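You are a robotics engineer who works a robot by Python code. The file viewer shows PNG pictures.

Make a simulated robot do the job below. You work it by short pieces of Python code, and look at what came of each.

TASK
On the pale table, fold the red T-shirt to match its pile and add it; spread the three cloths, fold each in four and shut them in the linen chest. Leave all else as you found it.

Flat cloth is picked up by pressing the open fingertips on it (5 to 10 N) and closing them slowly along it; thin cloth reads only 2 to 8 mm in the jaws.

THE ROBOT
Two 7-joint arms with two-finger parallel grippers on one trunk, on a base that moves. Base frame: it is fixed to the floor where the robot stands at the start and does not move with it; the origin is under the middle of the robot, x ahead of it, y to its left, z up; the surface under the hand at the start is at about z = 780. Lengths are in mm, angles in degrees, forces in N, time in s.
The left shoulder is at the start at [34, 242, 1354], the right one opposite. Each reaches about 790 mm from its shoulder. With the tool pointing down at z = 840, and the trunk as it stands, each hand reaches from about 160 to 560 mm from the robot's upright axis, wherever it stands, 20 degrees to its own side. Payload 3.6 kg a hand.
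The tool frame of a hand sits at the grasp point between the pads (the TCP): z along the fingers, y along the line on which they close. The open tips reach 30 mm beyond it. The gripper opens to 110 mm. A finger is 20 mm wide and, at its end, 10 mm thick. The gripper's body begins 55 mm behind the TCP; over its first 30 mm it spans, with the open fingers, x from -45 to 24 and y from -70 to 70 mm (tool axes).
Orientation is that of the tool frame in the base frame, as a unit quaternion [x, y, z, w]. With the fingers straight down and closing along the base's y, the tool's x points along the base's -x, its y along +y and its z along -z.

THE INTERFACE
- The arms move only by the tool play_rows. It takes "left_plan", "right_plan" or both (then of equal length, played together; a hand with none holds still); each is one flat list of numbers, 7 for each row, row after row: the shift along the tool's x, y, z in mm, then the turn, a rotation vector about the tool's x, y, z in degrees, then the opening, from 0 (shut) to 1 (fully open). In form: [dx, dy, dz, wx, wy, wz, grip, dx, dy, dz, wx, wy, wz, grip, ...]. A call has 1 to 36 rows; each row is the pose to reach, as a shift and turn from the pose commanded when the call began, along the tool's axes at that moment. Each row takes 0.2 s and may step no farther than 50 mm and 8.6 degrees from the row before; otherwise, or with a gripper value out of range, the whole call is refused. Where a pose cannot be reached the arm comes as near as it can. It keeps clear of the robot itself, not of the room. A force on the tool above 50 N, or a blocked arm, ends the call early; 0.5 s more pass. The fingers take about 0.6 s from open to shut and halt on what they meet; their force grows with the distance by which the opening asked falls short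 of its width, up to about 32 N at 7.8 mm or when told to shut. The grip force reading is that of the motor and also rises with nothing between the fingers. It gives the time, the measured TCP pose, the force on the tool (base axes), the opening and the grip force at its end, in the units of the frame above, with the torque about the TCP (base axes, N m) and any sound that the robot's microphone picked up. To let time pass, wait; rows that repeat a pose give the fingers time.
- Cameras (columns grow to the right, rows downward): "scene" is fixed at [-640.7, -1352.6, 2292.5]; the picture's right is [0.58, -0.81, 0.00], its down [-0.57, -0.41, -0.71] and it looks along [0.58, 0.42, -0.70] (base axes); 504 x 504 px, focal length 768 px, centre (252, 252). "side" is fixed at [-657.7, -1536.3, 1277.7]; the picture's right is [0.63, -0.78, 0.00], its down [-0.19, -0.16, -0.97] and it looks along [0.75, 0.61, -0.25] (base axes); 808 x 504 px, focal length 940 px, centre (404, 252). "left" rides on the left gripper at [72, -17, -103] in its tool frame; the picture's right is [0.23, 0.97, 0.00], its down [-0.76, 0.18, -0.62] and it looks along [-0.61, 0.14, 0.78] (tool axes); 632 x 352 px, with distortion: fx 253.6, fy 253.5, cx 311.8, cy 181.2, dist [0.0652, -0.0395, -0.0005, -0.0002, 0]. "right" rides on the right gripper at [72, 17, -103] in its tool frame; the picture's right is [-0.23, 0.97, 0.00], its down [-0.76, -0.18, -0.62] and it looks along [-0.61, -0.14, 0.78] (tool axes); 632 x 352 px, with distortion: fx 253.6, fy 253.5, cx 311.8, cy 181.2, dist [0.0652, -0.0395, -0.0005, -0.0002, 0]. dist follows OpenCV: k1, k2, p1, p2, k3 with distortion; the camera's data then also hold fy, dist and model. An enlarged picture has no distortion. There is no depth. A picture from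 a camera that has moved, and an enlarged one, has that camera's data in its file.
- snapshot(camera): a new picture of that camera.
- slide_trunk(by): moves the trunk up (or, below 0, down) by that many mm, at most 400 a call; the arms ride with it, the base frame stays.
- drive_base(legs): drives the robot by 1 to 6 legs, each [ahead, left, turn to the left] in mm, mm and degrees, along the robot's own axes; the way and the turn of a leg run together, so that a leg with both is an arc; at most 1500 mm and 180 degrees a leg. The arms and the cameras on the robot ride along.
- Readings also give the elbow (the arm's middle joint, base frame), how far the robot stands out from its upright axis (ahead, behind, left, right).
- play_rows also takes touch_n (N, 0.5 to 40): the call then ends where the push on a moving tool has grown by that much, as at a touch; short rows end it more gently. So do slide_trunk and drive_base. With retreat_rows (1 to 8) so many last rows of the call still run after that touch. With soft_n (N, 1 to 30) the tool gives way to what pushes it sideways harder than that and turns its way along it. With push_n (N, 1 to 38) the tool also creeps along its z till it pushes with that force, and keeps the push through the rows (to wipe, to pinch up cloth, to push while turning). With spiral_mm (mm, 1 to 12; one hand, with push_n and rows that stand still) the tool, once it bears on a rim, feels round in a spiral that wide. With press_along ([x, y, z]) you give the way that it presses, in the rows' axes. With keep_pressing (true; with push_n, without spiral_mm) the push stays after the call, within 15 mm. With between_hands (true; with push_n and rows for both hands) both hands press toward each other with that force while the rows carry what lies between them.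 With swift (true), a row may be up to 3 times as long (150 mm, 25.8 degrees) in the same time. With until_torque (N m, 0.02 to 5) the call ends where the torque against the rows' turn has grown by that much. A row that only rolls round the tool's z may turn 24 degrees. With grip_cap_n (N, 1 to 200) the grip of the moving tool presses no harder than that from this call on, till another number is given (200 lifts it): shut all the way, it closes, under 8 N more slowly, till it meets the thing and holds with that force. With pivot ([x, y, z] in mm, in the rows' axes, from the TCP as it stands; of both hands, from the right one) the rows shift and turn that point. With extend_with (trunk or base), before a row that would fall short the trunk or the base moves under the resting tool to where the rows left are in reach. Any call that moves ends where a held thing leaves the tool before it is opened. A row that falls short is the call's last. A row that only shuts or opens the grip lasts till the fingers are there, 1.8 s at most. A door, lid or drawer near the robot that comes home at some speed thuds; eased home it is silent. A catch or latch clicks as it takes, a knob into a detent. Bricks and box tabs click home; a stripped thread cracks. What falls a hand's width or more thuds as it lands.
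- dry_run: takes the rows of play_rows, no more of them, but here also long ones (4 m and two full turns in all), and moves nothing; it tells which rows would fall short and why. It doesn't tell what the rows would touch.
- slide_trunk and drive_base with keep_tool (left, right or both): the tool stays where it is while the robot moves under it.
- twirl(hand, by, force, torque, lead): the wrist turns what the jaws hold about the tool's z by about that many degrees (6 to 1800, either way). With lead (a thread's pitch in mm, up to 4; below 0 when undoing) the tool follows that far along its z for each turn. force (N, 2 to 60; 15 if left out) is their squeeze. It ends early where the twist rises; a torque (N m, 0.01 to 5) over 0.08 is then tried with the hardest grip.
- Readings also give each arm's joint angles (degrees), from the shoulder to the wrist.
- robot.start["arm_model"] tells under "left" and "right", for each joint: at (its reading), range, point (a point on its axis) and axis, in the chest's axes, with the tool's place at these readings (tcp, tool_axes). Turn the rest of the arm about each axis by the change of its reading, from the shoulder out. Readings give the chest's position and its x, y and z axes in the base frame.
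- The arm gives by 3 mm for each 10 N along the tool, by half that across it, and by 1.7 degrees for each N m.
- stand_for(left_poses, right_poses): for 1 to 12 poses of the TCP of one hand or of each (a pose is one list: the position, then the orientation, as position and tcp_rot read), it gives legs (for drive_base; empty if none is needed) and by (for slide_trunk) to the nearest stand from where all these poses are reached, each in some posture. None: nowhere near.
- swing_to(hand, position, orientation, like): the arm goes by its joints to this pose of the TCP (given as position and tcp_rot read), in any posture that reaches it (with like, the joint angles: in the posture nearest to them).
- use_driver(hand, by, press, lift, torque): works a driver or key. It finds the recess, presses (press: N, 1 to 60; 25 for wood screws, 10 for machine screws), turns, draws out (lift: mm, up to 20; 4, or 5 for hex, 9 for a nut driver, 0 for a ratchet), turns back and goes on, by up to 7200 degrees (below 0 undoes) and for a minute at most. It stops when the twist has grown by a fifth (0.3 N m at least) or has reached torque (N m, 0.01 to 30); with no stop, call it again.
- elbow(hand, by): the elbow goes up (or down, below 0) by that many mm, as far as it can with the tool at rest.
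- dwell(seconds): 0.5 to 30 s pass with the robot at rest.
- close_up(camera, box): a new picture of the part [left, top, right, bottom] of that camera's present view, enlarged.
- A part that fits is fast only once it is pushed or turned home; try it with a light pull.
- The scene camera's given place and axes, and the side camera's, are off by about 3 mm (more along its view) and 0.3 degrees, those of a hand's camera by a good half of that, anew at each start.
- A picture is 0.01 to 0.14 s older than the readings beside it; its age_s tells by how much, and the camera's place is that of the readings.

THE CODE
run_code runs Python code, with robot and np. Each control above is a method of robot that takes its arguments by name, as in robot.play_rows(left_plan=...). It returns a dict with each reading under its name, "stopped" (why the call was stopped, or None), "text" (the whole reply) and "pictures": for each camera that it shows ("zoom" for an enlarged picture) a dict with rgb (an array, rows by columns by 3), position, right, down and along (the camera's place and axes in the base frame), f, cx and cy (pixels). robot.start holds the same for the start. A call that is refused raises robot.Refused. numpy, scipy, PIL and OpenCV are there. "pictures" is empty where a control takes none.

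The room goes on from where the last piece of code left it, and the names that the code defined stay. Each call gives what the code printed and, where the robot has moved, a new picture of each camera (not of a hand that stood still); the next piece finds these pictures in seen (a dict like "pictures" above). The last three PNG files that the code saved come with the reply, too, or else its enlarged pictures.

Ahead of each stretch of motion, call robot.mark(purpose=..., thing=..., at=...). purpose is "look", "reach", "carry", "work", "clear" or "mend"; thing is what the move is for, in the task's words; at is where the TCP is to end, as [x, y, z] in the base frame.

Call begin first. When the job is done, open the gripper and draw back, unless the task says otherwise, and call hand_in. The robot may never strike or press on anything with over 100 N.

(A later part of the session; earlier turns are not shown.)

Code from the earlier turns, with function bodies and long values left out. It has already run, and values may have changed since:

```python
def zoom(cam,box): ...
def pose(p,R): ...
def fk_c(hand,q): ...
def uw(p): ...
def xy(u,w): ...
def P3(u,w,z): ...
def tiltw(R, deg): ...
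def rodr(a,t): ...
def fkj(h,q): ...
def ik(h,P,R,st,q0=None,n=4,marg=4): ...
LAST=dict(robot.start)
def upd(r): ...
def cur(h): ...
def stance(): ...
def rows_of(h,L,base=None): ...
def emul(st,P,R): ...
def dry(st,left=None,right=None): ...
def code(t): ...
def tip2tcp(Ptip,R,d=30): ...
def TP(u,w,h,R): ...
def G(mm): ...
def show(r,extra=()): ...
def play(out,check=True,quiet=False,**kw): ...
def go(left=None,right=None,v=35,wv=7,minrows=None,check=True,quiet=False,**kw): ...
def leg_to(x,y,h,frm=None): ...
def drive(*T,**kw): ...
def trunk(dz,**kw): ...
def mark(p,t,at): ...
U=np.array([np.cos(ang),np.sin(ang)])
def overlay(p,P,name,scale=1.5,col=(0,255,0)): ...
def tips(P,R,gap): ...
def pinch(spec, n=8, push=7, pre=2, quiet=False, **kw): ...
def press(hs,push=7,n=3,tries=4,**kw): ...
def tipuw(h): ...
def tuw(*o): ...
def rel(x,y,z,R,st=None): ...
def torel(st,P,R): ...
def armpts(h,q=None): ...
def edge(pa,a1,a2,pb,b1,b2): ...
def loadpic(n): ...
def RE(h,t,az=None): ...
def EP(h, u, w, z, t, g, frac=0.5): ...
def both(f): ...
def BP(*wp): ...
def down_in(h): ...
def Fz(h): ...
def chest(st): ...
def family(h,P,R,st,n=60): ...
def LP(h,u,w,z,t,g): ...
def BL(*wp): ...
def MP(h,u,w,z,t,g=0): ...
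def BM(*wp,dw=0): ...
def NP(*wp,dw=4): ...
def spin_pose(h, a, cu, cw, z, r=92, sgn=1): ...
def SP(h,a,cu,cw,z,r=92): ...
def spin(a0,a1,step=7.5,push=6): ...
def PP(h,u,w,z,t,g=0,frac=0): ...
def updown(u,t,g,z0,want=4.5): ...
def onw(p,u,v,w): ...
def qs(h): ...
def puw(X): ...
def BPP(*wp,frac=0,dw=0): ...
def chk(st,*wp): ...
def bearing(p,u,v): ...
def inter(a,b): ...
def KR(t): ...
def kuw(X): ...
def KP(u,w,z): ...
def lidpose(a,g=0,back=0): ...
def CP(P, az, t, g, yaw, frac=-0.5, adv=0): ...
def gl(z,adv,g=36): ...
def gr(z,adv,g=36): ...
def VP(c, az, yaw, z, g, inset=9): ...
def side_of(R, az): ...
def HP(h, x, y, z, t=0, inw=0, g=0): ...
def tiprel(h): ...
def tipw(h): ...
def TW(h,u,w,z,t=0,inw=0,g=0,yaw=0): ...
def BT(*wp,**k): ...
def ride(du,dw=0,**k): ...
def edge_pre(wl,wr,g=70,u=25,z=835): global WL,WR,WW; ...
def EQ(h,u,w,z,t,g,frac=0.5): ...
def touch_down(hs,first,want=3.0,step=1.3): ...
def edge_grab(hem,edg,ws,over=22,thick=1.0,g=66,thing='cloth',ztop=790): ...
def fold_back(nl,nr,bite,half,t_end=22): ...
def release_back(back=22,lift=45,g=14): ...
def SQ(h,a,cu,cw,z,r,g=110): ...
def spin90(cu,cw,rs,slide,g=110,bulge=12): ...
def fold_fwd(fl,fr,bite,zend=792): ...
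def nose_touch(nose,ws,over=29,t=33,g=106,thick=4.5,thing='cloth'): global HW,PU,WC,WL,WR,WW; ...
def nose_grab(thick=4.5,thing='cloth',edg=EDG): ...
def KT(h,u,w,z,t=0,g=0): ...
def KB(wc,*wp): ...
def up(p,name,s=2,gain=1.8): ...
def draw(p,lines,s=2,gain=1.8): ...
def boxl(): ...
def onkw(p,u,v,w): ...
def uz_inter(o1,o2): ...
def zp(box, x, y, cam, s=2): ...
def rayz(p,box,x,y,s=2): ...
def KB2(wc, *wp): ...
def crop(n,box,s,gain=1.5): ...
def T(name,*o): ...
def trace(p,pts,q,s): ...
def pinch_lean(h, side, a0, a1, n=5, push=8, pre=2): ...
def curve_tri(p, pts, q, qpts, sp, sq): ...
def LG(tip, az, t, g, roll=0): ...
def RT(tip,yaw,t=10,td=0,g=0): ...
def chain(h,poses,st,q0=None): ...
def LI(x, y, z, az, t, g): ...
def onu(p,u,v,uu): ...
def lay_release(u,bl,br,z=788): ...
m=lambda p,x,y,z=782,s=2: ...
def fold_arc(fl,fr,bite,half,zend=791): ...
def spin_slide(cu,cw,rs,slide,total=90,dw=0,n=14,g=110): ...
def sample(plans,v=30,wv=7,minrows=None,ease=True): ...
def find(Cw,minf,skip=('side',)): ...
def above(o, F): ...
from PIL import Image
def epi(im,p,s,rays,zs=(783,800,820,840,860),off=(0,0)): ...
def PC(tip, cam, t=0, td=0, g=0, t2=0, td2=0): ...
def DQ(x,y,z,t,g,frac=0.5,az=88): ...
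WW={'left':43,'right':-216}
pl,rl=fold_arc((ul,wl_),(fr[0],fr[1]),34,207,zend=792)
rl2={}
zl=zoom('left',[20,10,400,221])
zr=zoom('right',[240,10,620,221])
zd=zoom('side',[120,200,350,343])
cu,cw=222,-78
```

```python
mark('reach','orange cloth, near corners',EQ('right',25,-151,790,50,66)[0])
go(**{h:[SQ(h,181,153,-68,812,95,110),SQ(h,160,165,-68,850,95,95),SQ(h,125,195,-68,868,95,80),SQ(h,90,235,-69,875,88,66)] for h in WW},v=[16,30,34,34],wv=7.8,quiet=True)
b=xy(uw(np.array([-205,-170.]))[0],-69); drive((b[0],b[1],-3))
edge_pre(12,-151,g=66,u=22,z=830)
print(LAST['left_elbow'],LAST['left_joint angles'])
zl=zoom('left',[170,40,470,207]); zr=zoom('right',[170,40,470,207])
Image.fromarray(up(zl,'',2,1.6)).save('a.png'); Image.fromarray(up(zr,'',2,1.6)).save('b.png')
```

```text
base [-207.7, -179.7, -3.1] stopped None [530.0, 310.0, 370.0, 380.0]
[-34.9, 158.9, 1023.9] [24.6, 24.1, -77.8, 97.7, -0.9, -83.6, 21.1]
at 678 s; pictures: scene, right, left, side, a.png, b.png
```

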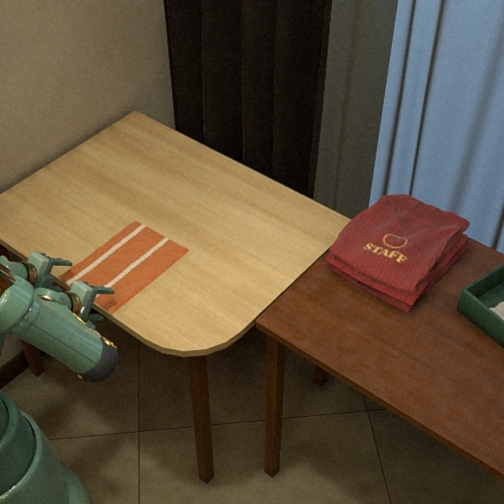

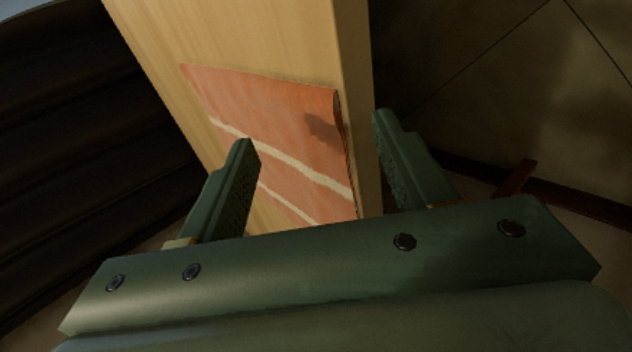

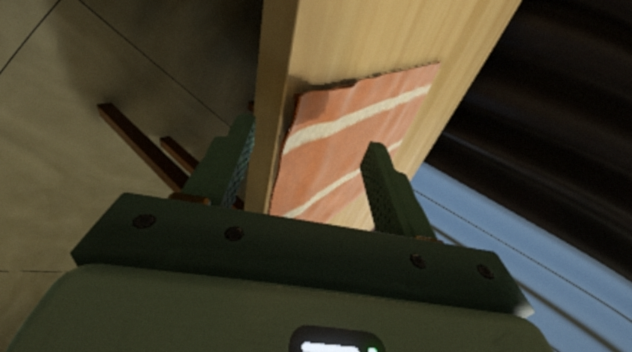

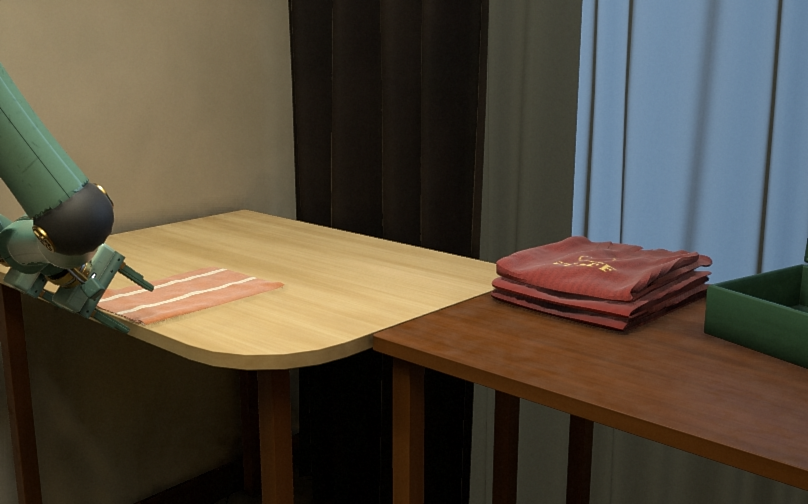

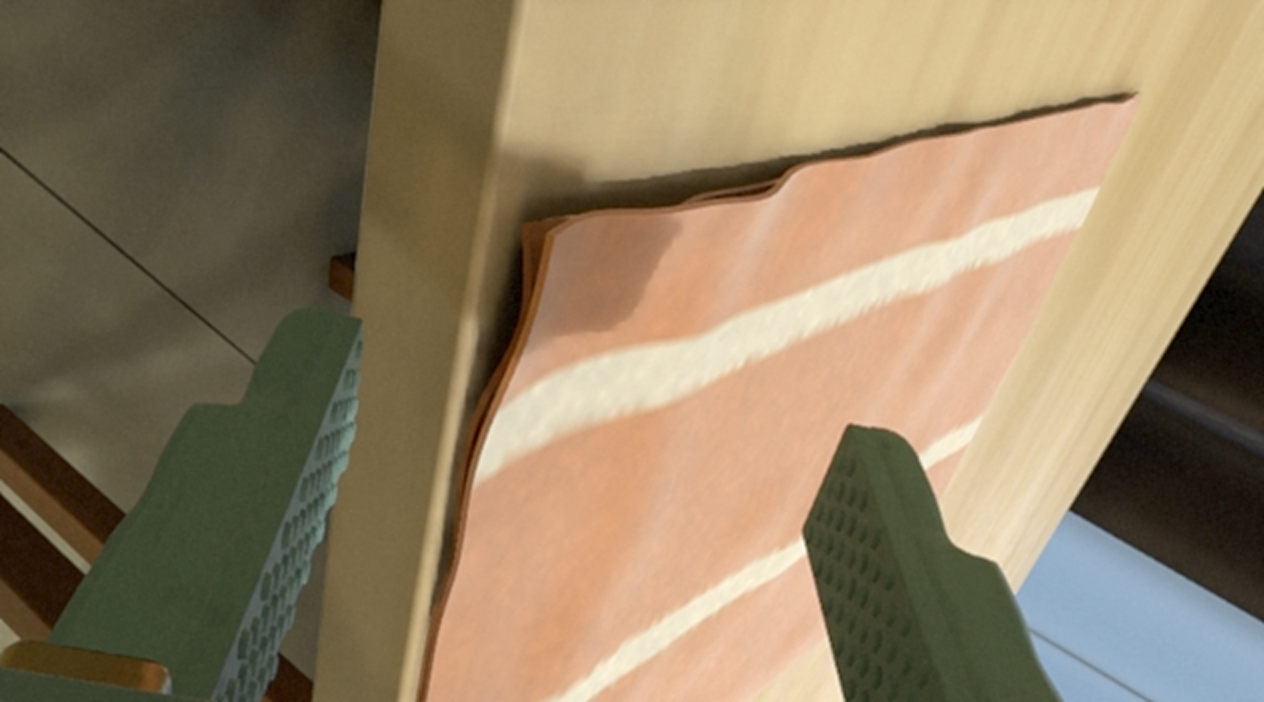

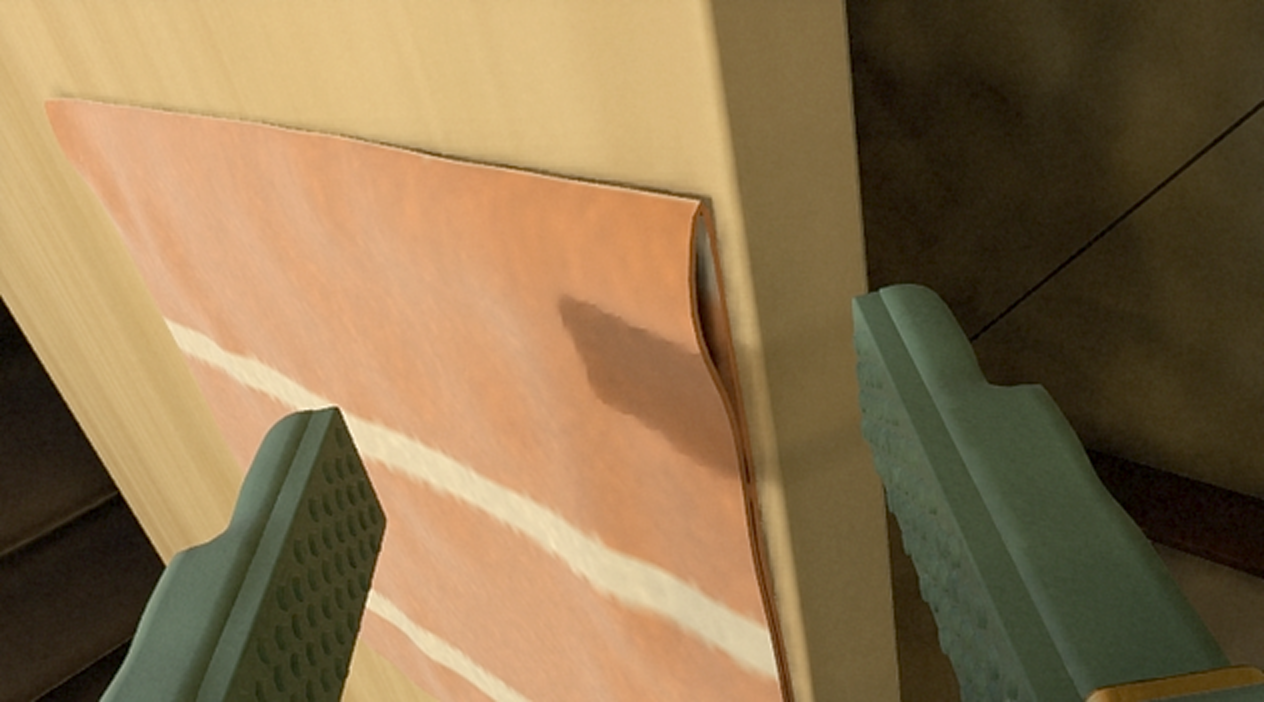

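```python
print('L corner',m(zl,523,225,785),m(zl,548,232,790),'hem',m(zl,470,460,783),m(zl,422,690,783),'edge',m(zl,490,170,780),m(zl,447,450,780),m(zl,405,690,780),'side',m(zl,880,152,784),'far',m(zl,1137,95,784))
print('R corner',m(zr,702,202,785),'hem',m(zr,730,310,782),m(zr,790,690,783),'edge',m(zr,735,200,780),m(zr,770,420,780),m(zr,812,690,780),'side',m(zr,400,152,785),m(zr,47,101,785))
```

```text
L corner [ 2.1 31. ] [ 1.4 32.2] hem [ 2.7 -8.5] [  1.4 -59.2] edge [-0.7 36.8] [ 0.3 -7.5] [  0.2 -60.9] side [111.4  32.4] far [289.6  37.1]
R corner [  -5.1 -174.5] hem [  -3.7 -157.6] [ -4.3 -83.1] edge [  -5.9 -172.8] [  -6.3 -139.3] [ -6.8 -82.2] side [  72.4 -174.3] [ 303.9 -171.2]
at 678 s; pictures: none, as the robot has not moved
```

```python
WW={'left':8,'right':-152}; WL,WR=8,-152; WC=(WL+WR)/2; HW=(WL-WR)/2
mark('reach','orange cloth, near corners',EQ('right',26,WR,783,50,68)[0])
r=edge_grab({'left':2.5,'right':-3.7},{'left':-1.0,'right':-6.2},WW,over=22,thick=2.4,g=68,thing='orange cloth',ztop=794)
zl=zoom('left',[170,40,470,207]); zr=zoom('right',[170,40,470,207])
Image.fromarray(np.vstack([up(zl,'',2,1.6),up(zr,'',2,1.6)])).save('a.png')
```

```text
touch 1 {'left': 1.8, 'right': 3.3} [777.0, 776.7]
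t=685.3 stopped=None
  left p=[183.2, -119.1, 802.9] F=[2.0, -1.9, 7.2] gap=3.0 gf=32.2
  right p=[169.2, -278.2, 800.4] F=[-0.6, -2.2, -0.1] gap=2.6 gf=31.4
  left joints allow a turn about the tool's z of: [260.0, -180.0] | right joints allow a turn about the tool's z of: [190.0, -260.0]
at 685 s; pictures: scene, right, left, side, a.png
```

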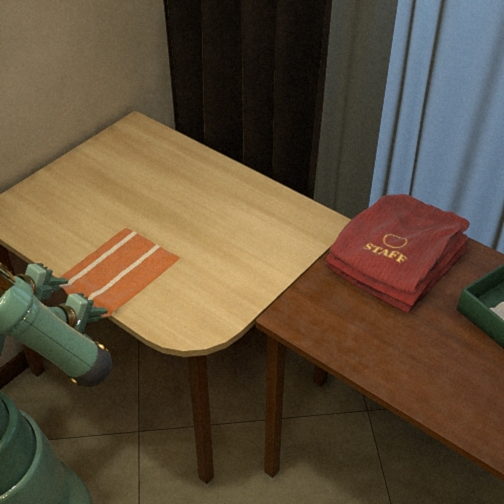

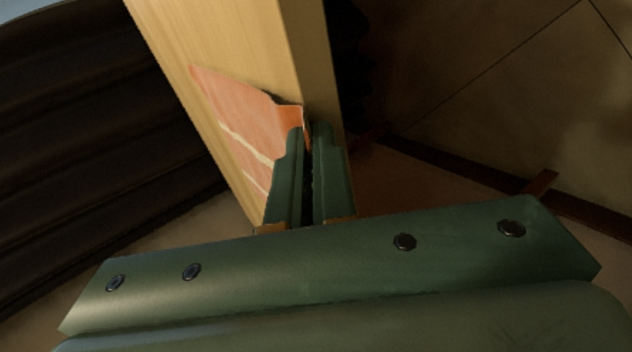

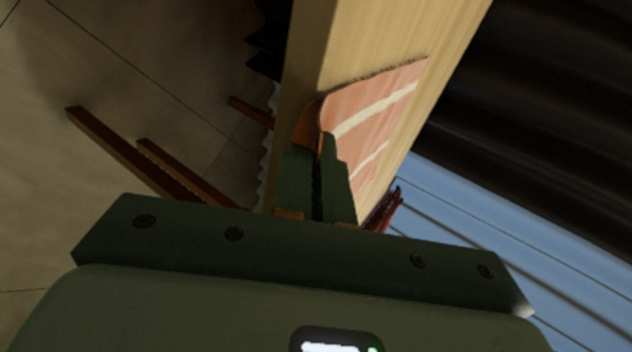

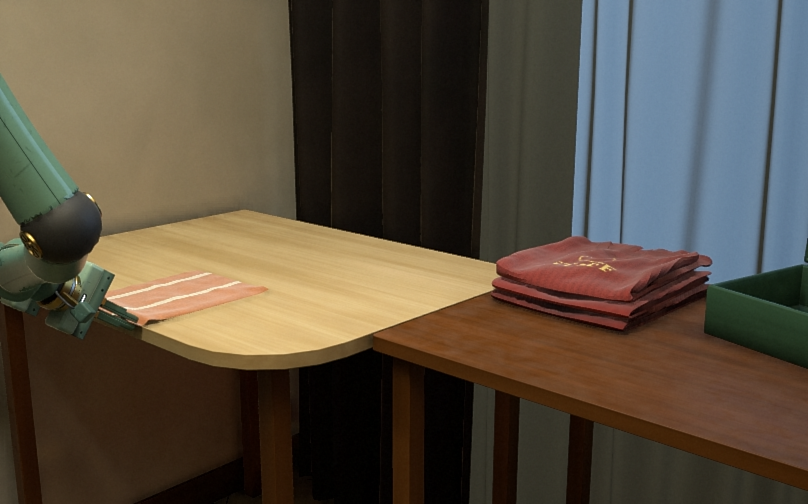

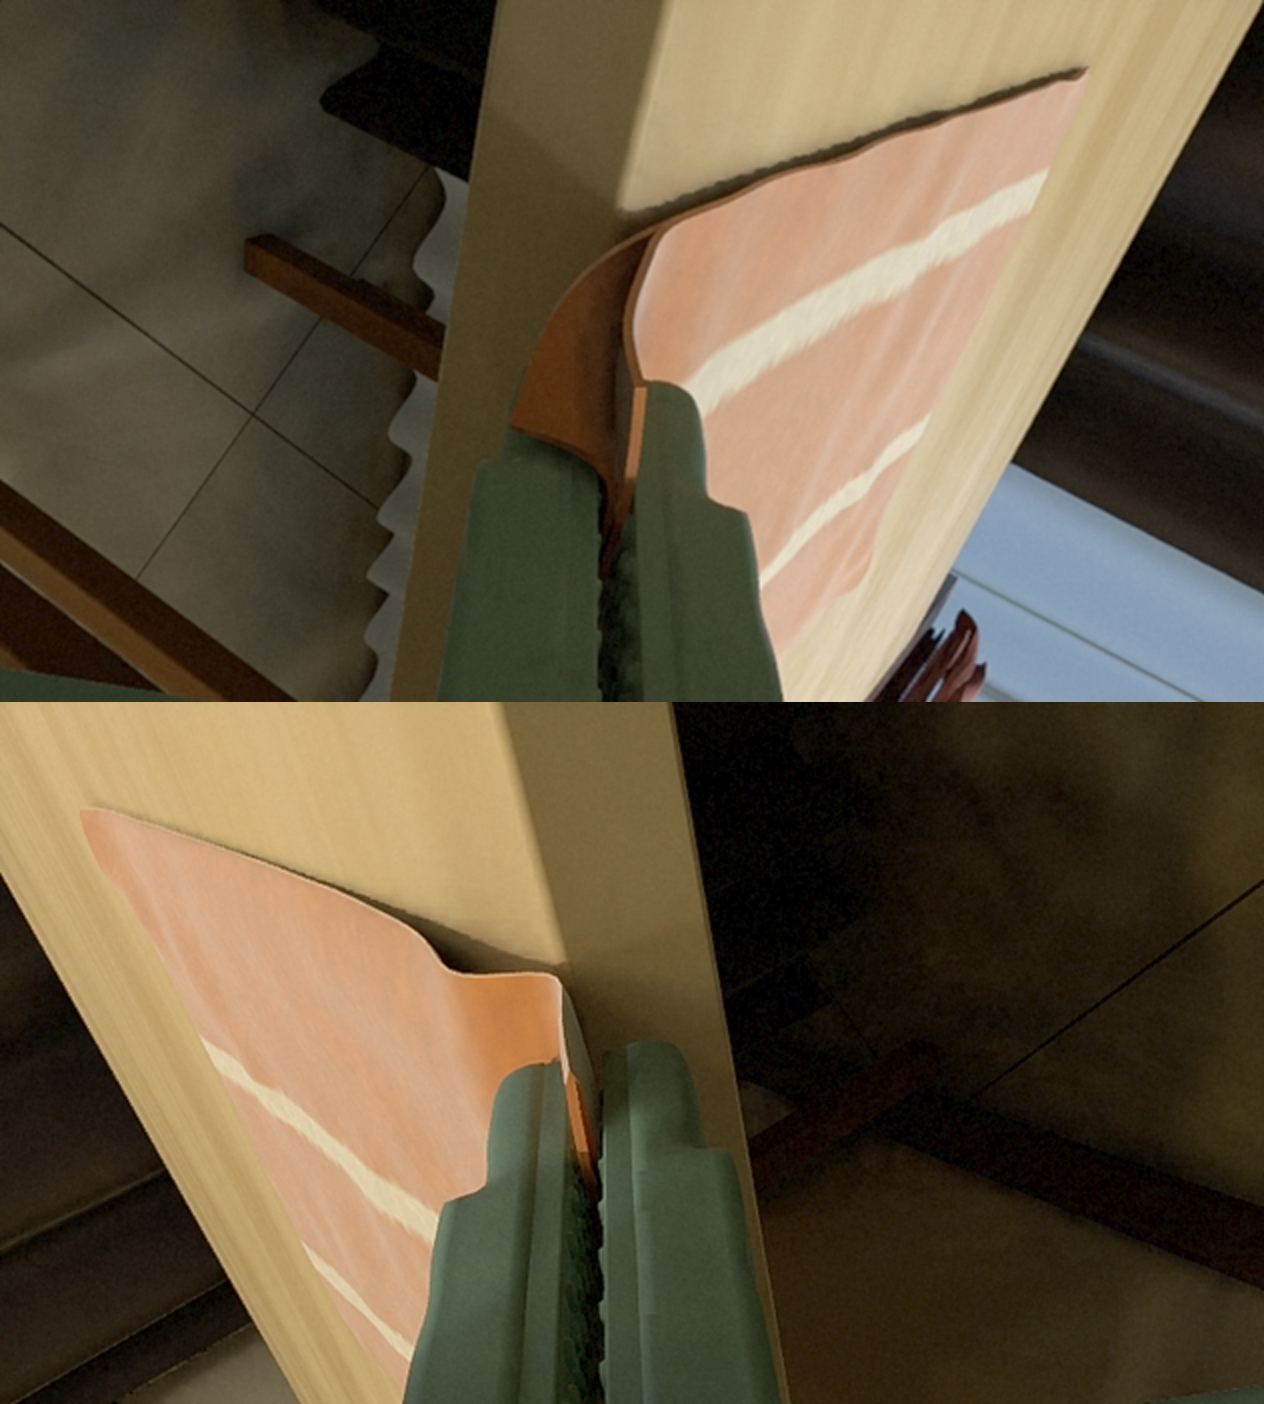

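```python
mark('work','orange cloth, fold in four',np.r_[xy(165,-152),822])
r=go(**BT((-16,820,45),(-33,903,12),(10,903,4)),v=[16,28,22])
trunk(-105,keep_tool='both')
print(LAST['left_finger_gap'],LAST['right_finger_gap'],LAST['right_gripper_force'],tipuw('left'),tipuw('right'))
zl=zoom('left',[300,30,580,186]); zr=zoom('right',[60,30,340,186])
Image.fromarray(up(zl,'',2,1.6)).save('a.png'); Image.fromarray(up(zr,'',2,1.6)).save('b.png')
```

```text
t=688.0 stopped=None
  left p=[220.9, -120.7, 930.4] F=[-0.5, -0.4, -0.6] gap=2.6 gf=32.1
  right p=[212.6, -280.4, 933.1] F=[0.2, -0.3, 0.0] gap=2.6 gf=31.9
  left joints allow a turn about the tool's z of: [180.0, -160.0] | right joints allow a turn about the tool's z of: [160.0, -180.0]
trunk (-207.3, -179.7, -3.1, -104.70000000000005) None
2.6 2.6 31.9 [ 10.9   7.7 118.1] [  10.8 -152.6  120.3]
at 690 s; pictures: scene, right, left, side, a.png, b.png
```

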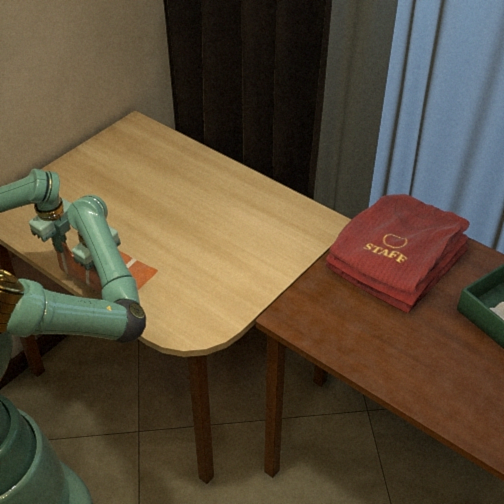

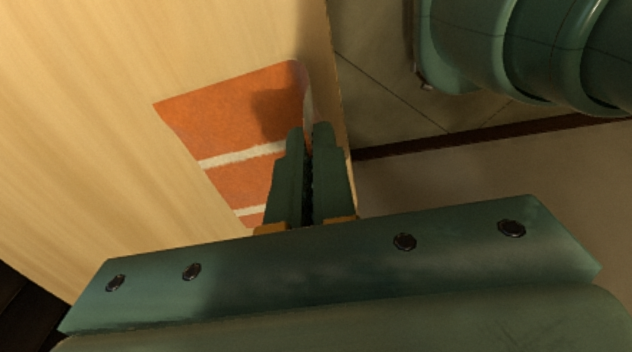

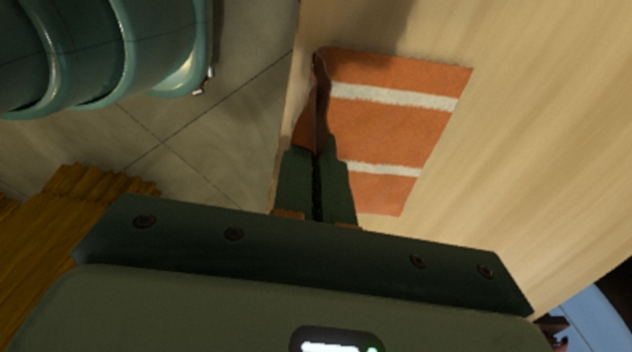

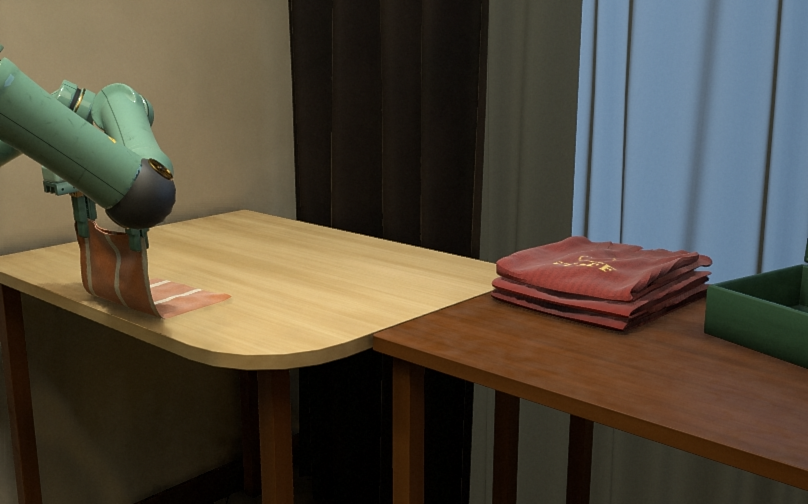

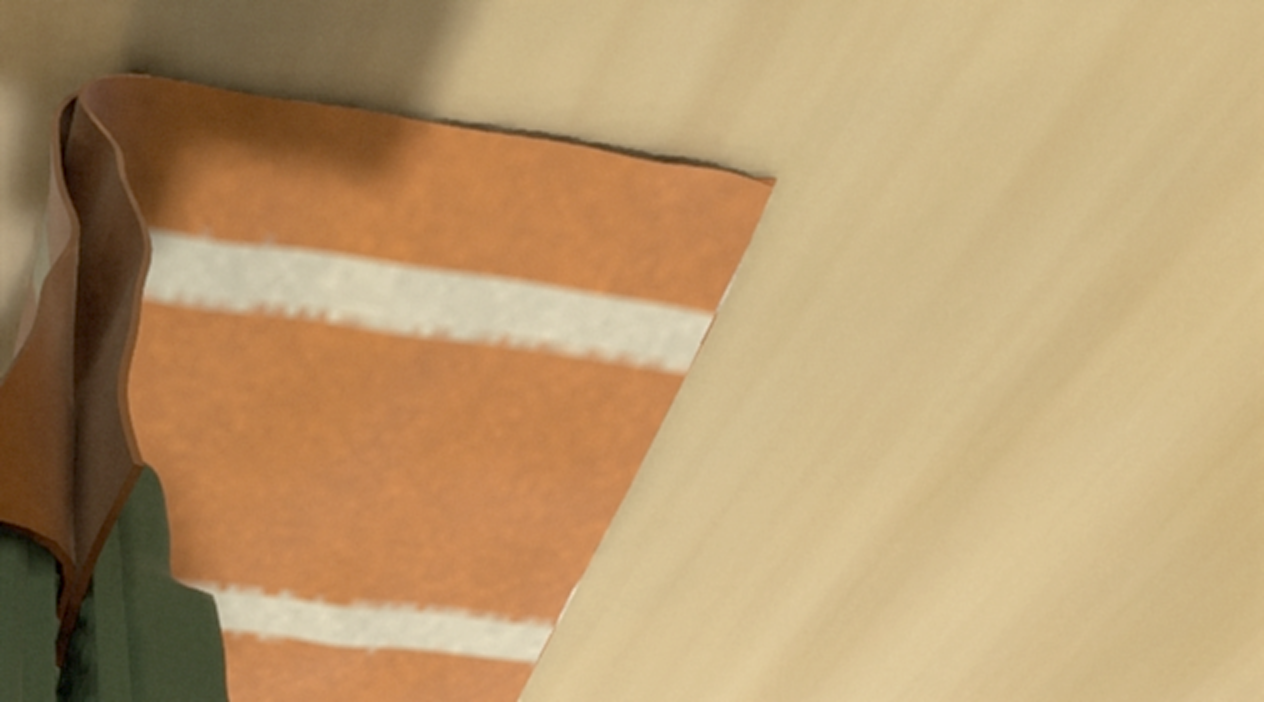

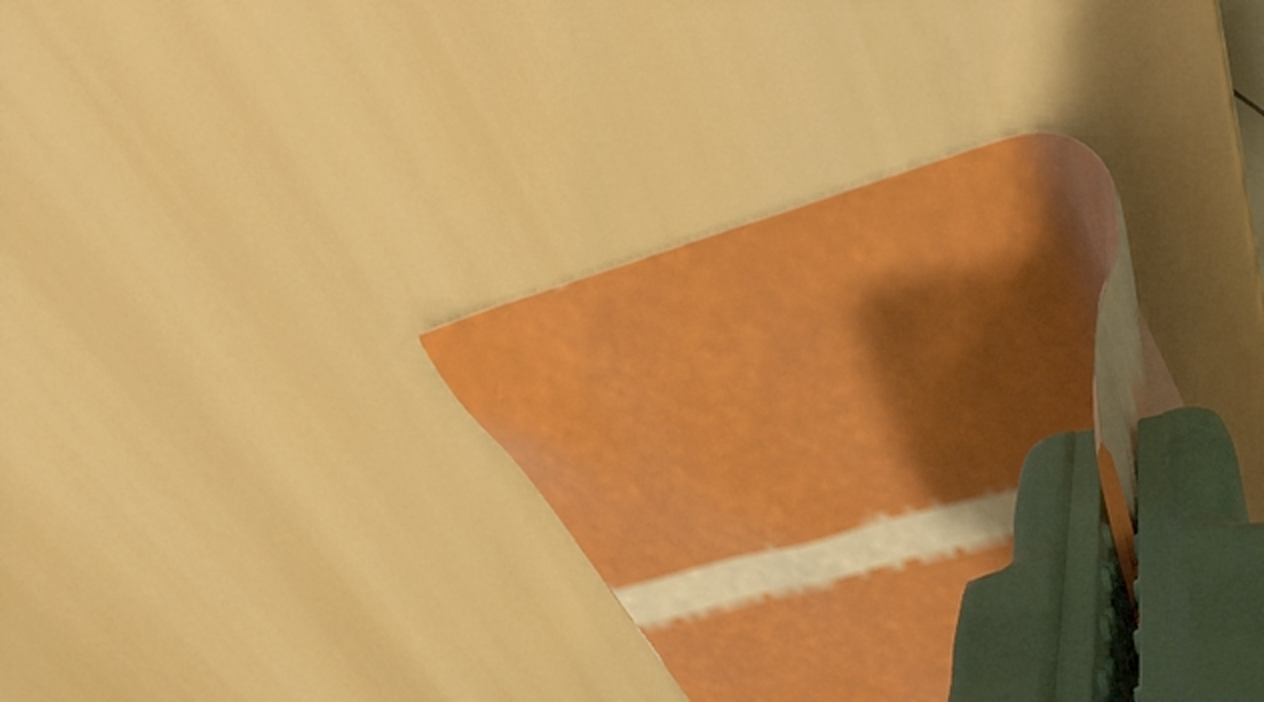

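```python
fl=m(zl,775,180,784); fr=m(zr,420,336,786); print(fl,fr,m(zl,560,620,784),m(zr,640,625,784),m(zl,300,100,784),m(zr,950,158,786))
sh=((fl[1]-32)+(fr[1]+174.4))/2; print('shift',sh)
wc=WC+sh
pl,rl=fold_arc((fl[0],wc+HW),(fr[0],wc-HW),31,147,zend=794)
print({h:len(v) for h,v in pl.items()},dry(None,**{h:pl[h]+rl[h] for h in pl}))
mark('work','orange cloth, fold in four',pl['right'][-1][0])
r=go(**pl,v=[26,28,26,18,10][-len(pl['left']):])
zl=zoom('left',[60,20,420,220]); zr=zoom('right',[200,20,560,220])
Image.fromarray(np.vstack([up(zl,'',2,1.6),up(zr,'',2,1.6)])).save('a.png')
zd=zoom('side',[90,220,270,332]); Image.fromarray(up(zd,'',1.5,1.6)).save('b.png')
```

```text
[167.4  47.4] [ 187.3 -159.6] [179.5 -68.5] [178.6 -71.4] [61.2 40. ] [  52.7 -170.7]
shift 15.100000000000005
{'left': 5, 'right': 5} right hand would fall short: row 5 (row 5: the arm is stretched; short by 7.0 mm and 0.0 degrees; another posture of the arm reaches the last pose; with extend_with the robot looks for a place from which the rows are in reach)
DRY: right hand would fall short: row 9, 10 (row 9: the arm is stretched; short by 3.0 mm and 0.0 degrees; the last pose is in reach with the trunk moved by -100.0 mm; with extend_with the robot looks for a place from which the rows are in reach)
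Traceback (most recent call last):
  File "code273", line 7, in <module>
    r=go(**pl,v=[26,28,26,18,10][-len(pl['left']):])
  File "code14", line 62, in go
    return play(sample(pl,v,wv,minrows),check,quiet,**kw)
  File "code14", line 53, in play
    if 'fall short' in t: print('DRY:',t); raise RuntimeError('would fall short')
                                           ^^^^^^^^^^^^^^^^^^^^^^^^^^^^^^^^^^^^^^
RuntimeError: would fall short
at 690 s; pictures: scene, side
```

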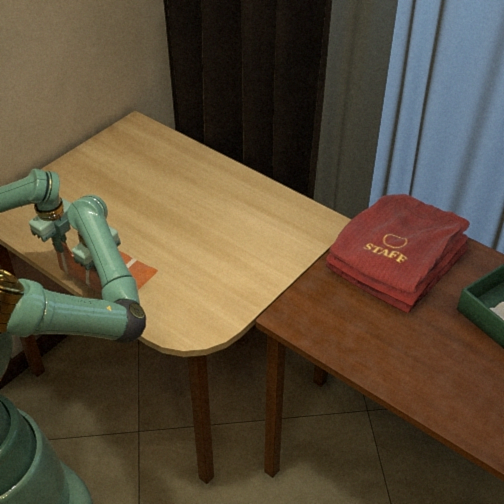

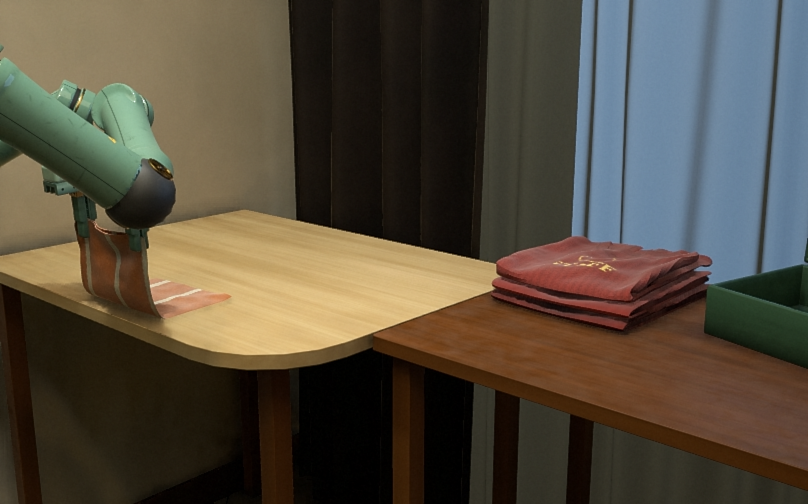

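```python
ang=5.0; a_=np.array([np.cos(np.radians(ang)),np.sin(np.radians(ang))]); n_=np.array([-a_[1],a_[0]])
mid=(fl+fr)/2+n_*((8-152)/2-(32-174.4)/2); bite=31; zend=794
pl={}; rl={}
for h,s_ in (('left',1),('right',-1)):
    e=mid+n_*s_*79.7; tgt=e-a_*bite; u0,w0,h0=tipuw(h); L=147-bite; c=tgt-a_*L
    wp=[(c+a_*10,min(h0-8,L-14),4,0.4),(c+a_*0.55*L,0.70*L,4,0.8),(c+a_*0.86*L,0.30*L,4,1),(tgt-a_*5,zend-783+10,4,1),(tgt,zend-783,4,1)]
    pl[h]=[TW(h,p[0],p[1],783+b,t,0,0,s_*ang*f) for p,b,t,f in wp]
    rl[h]=[TW(h,*(tgt+a_*8),zend+3,6,0,17,s_*ang),TW(h,*(e+a_*0),zend+7,12,0,17,s_*ang),TW(h,*(e-a_*4),zend+60,14,0,40,s_*ang*0.5)]
    print(h,[np.round(p,0).tolist() for p,*_ in wp])
print(dry(None,**{h:pl[h]+rl[h] for h in pl}))
mark('work','orange cloth, fold in four',pl['right'][-1][0])
r=go(**pl,v=[26,28,26,18,10])
zl=zoom('left',[60,20,420,220]); zr=zoom('right',[200,20,560,220])
Image.fromarray(np.vstack([up(zl,'',2,1.6),up(zr,'',2,1.6)])).save('a.png')
zd=zoom('side',[90,220,270,332]); Image.fromarray(up(zd,'',1.5,1.6)).save('b.png')
```

```text
left [[34.0, 11.0], [88.0, 15.0], [123.0, 18.0], [135.0, 19.0], [140.0, 20.0]]
right [[48.0, -148.0], [101.0, -144.0], [137.0, -140.0], [149.0, -139.0], [153.0, -139.0]]
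every row is in reach
t=692.1 stopped=None
  left p=[350.1, -115.2, 824.1] F=[-1.2, 0.3, 3.8] gap=2.6 gf=31.8
  right p=[355.7, -273.4, 823.6] F=[0.2, -0.4, 0.3] gap=2.6 gf=32.1
  left joints allow a turn about the tool's z of: [150.0, -210.0] | right joints allow a turn about the tool's z of: [220.0, -140.0]
at 692 s; pictures: scene, right, left, side, a.png, b.png
```

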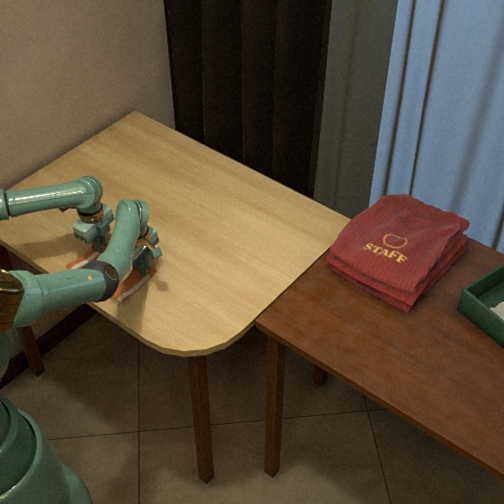

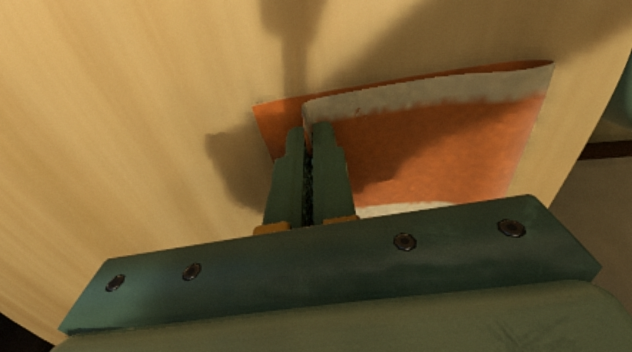

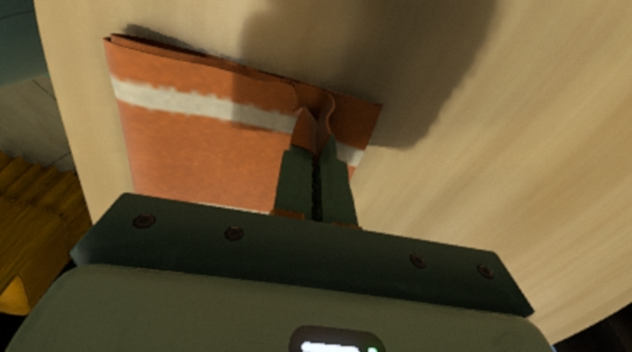

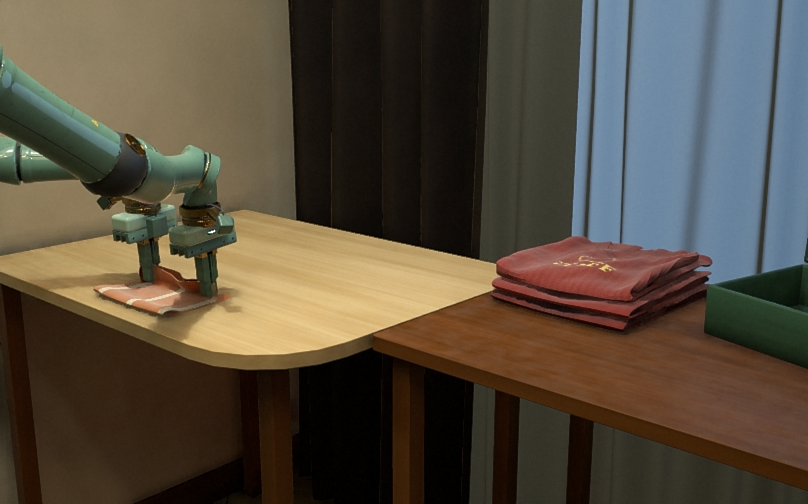

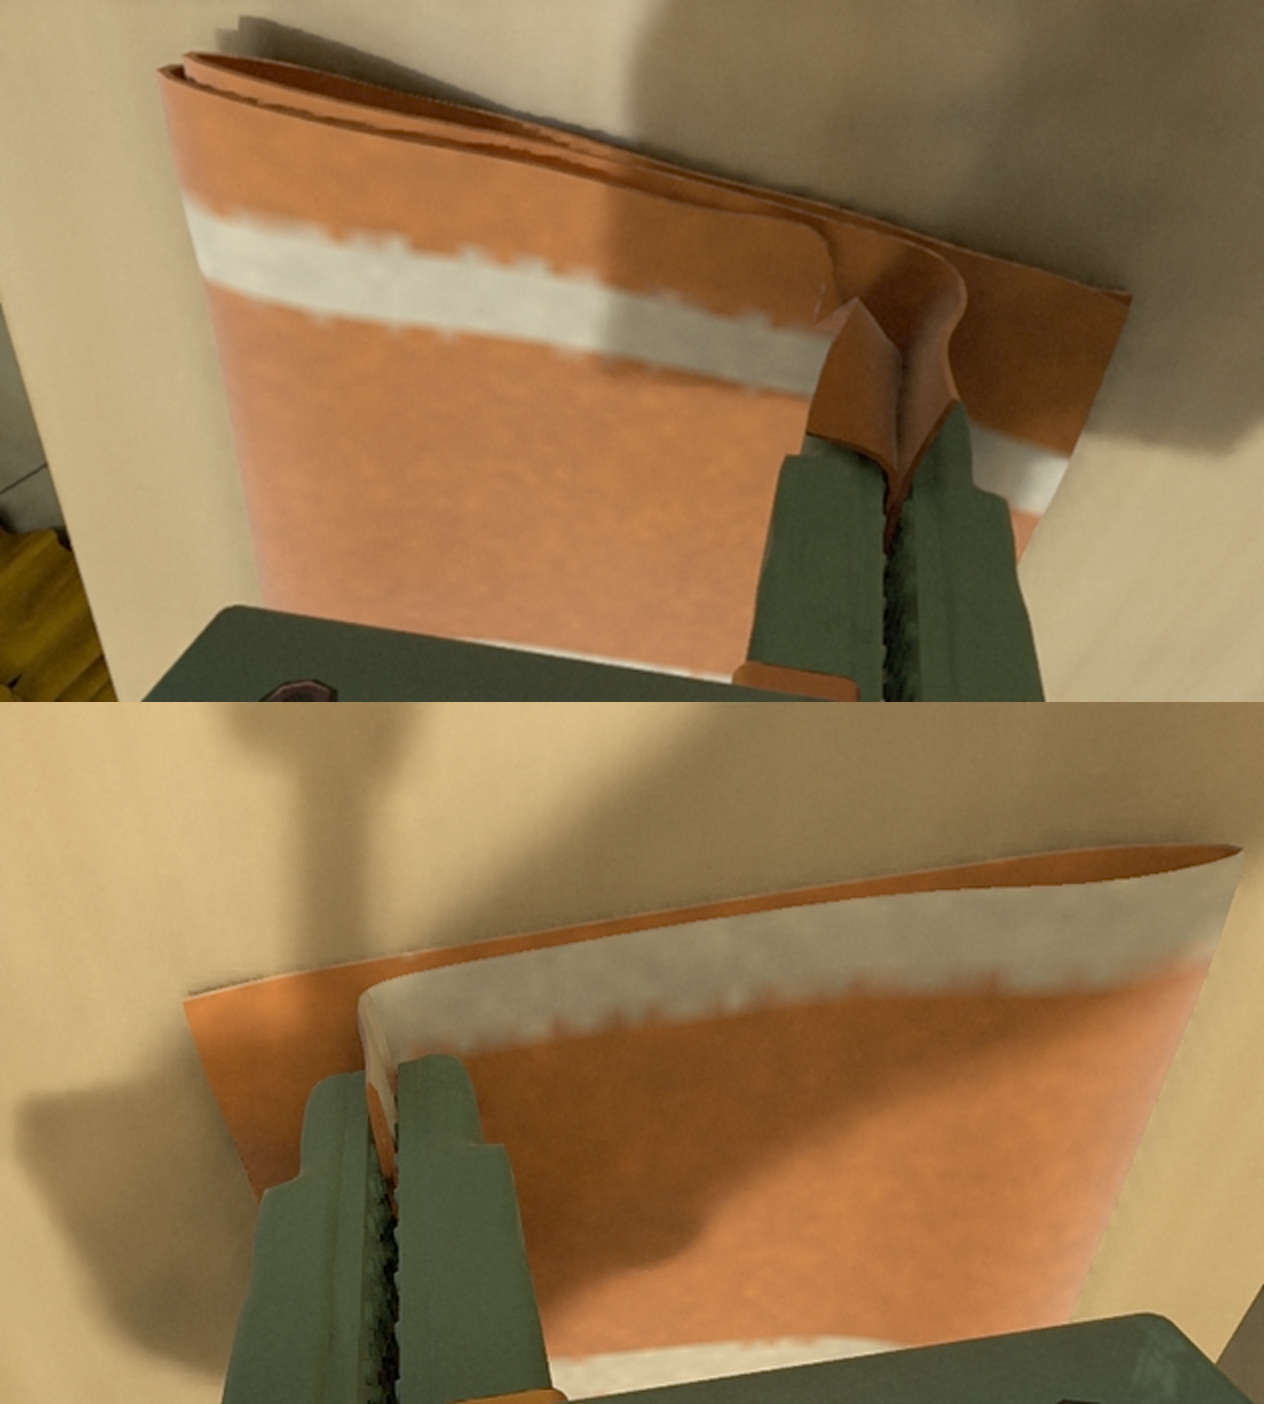

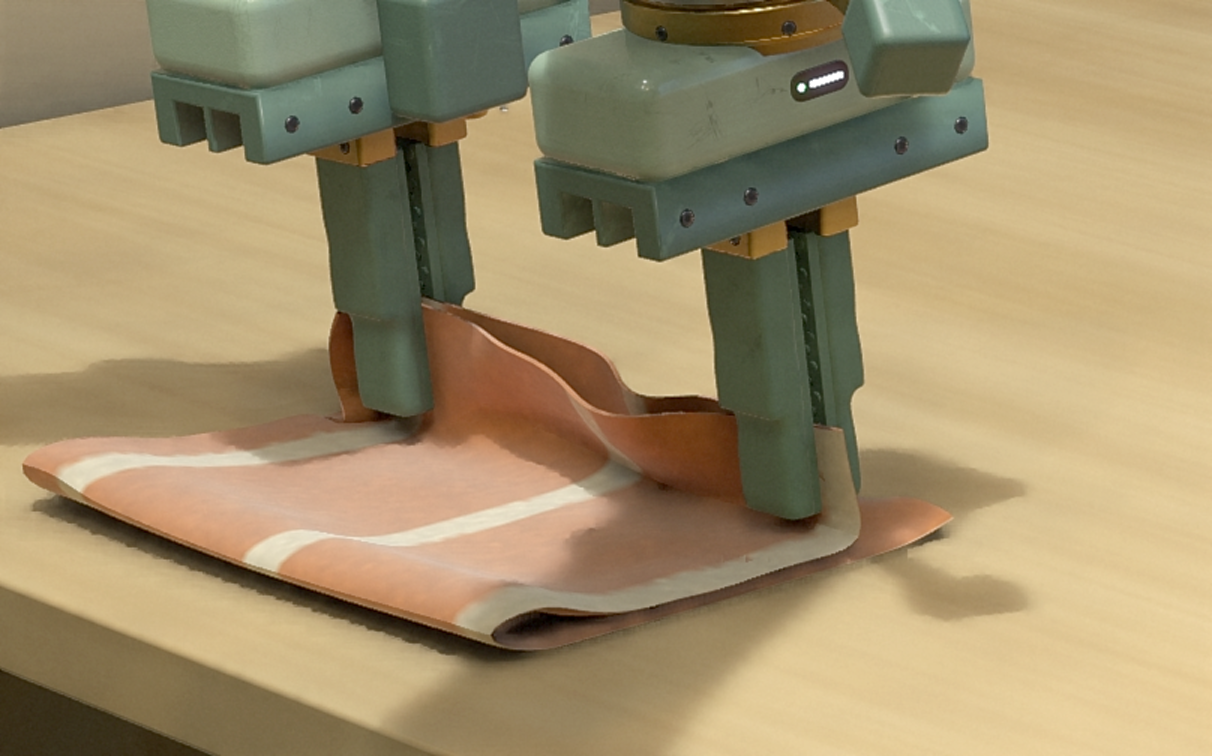

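```python
rl['left']=[(P+[0,0,dz],R,g) for (P,R,g),dz in zip(rl['left'],(3,2,0))]
mark('clear','orange cloth',rl['right'][-1][0])
r=go(**rl,v=[8,14,26],minrows=[2,1.5,1])
zl=zoom('left',[20,10,400,221]); zr=zoom('right',[240,10,620,221])
Image.fromarray(np.vstack([up(zl,'',2,1.6),up(zr,'',2,1.6)])).save('a.png')
zd=zoom('side',[85,235,245,335]); Image.fromarray(up(zd,'',1.5,1.6)).save('b.png')
```

```text
t=694.3 stopped=None
  left p=[371.7, -112.8, 881.6] F=[0.2, -0.6, -0.1] gap=40.0 gf=0.0
  right p=[378.4, -273.9, 882.4] F=[0.1, -0.7, -0.2] gap=40.0 gf=0.1
  left joints allow a turn about the tool's z of: [160.0, -200.0] | right joints allow a turn about the tool's z of: [220.0, -150.0]
at 694 s; pictures: scene, right, left, side, a.png, b.png
```

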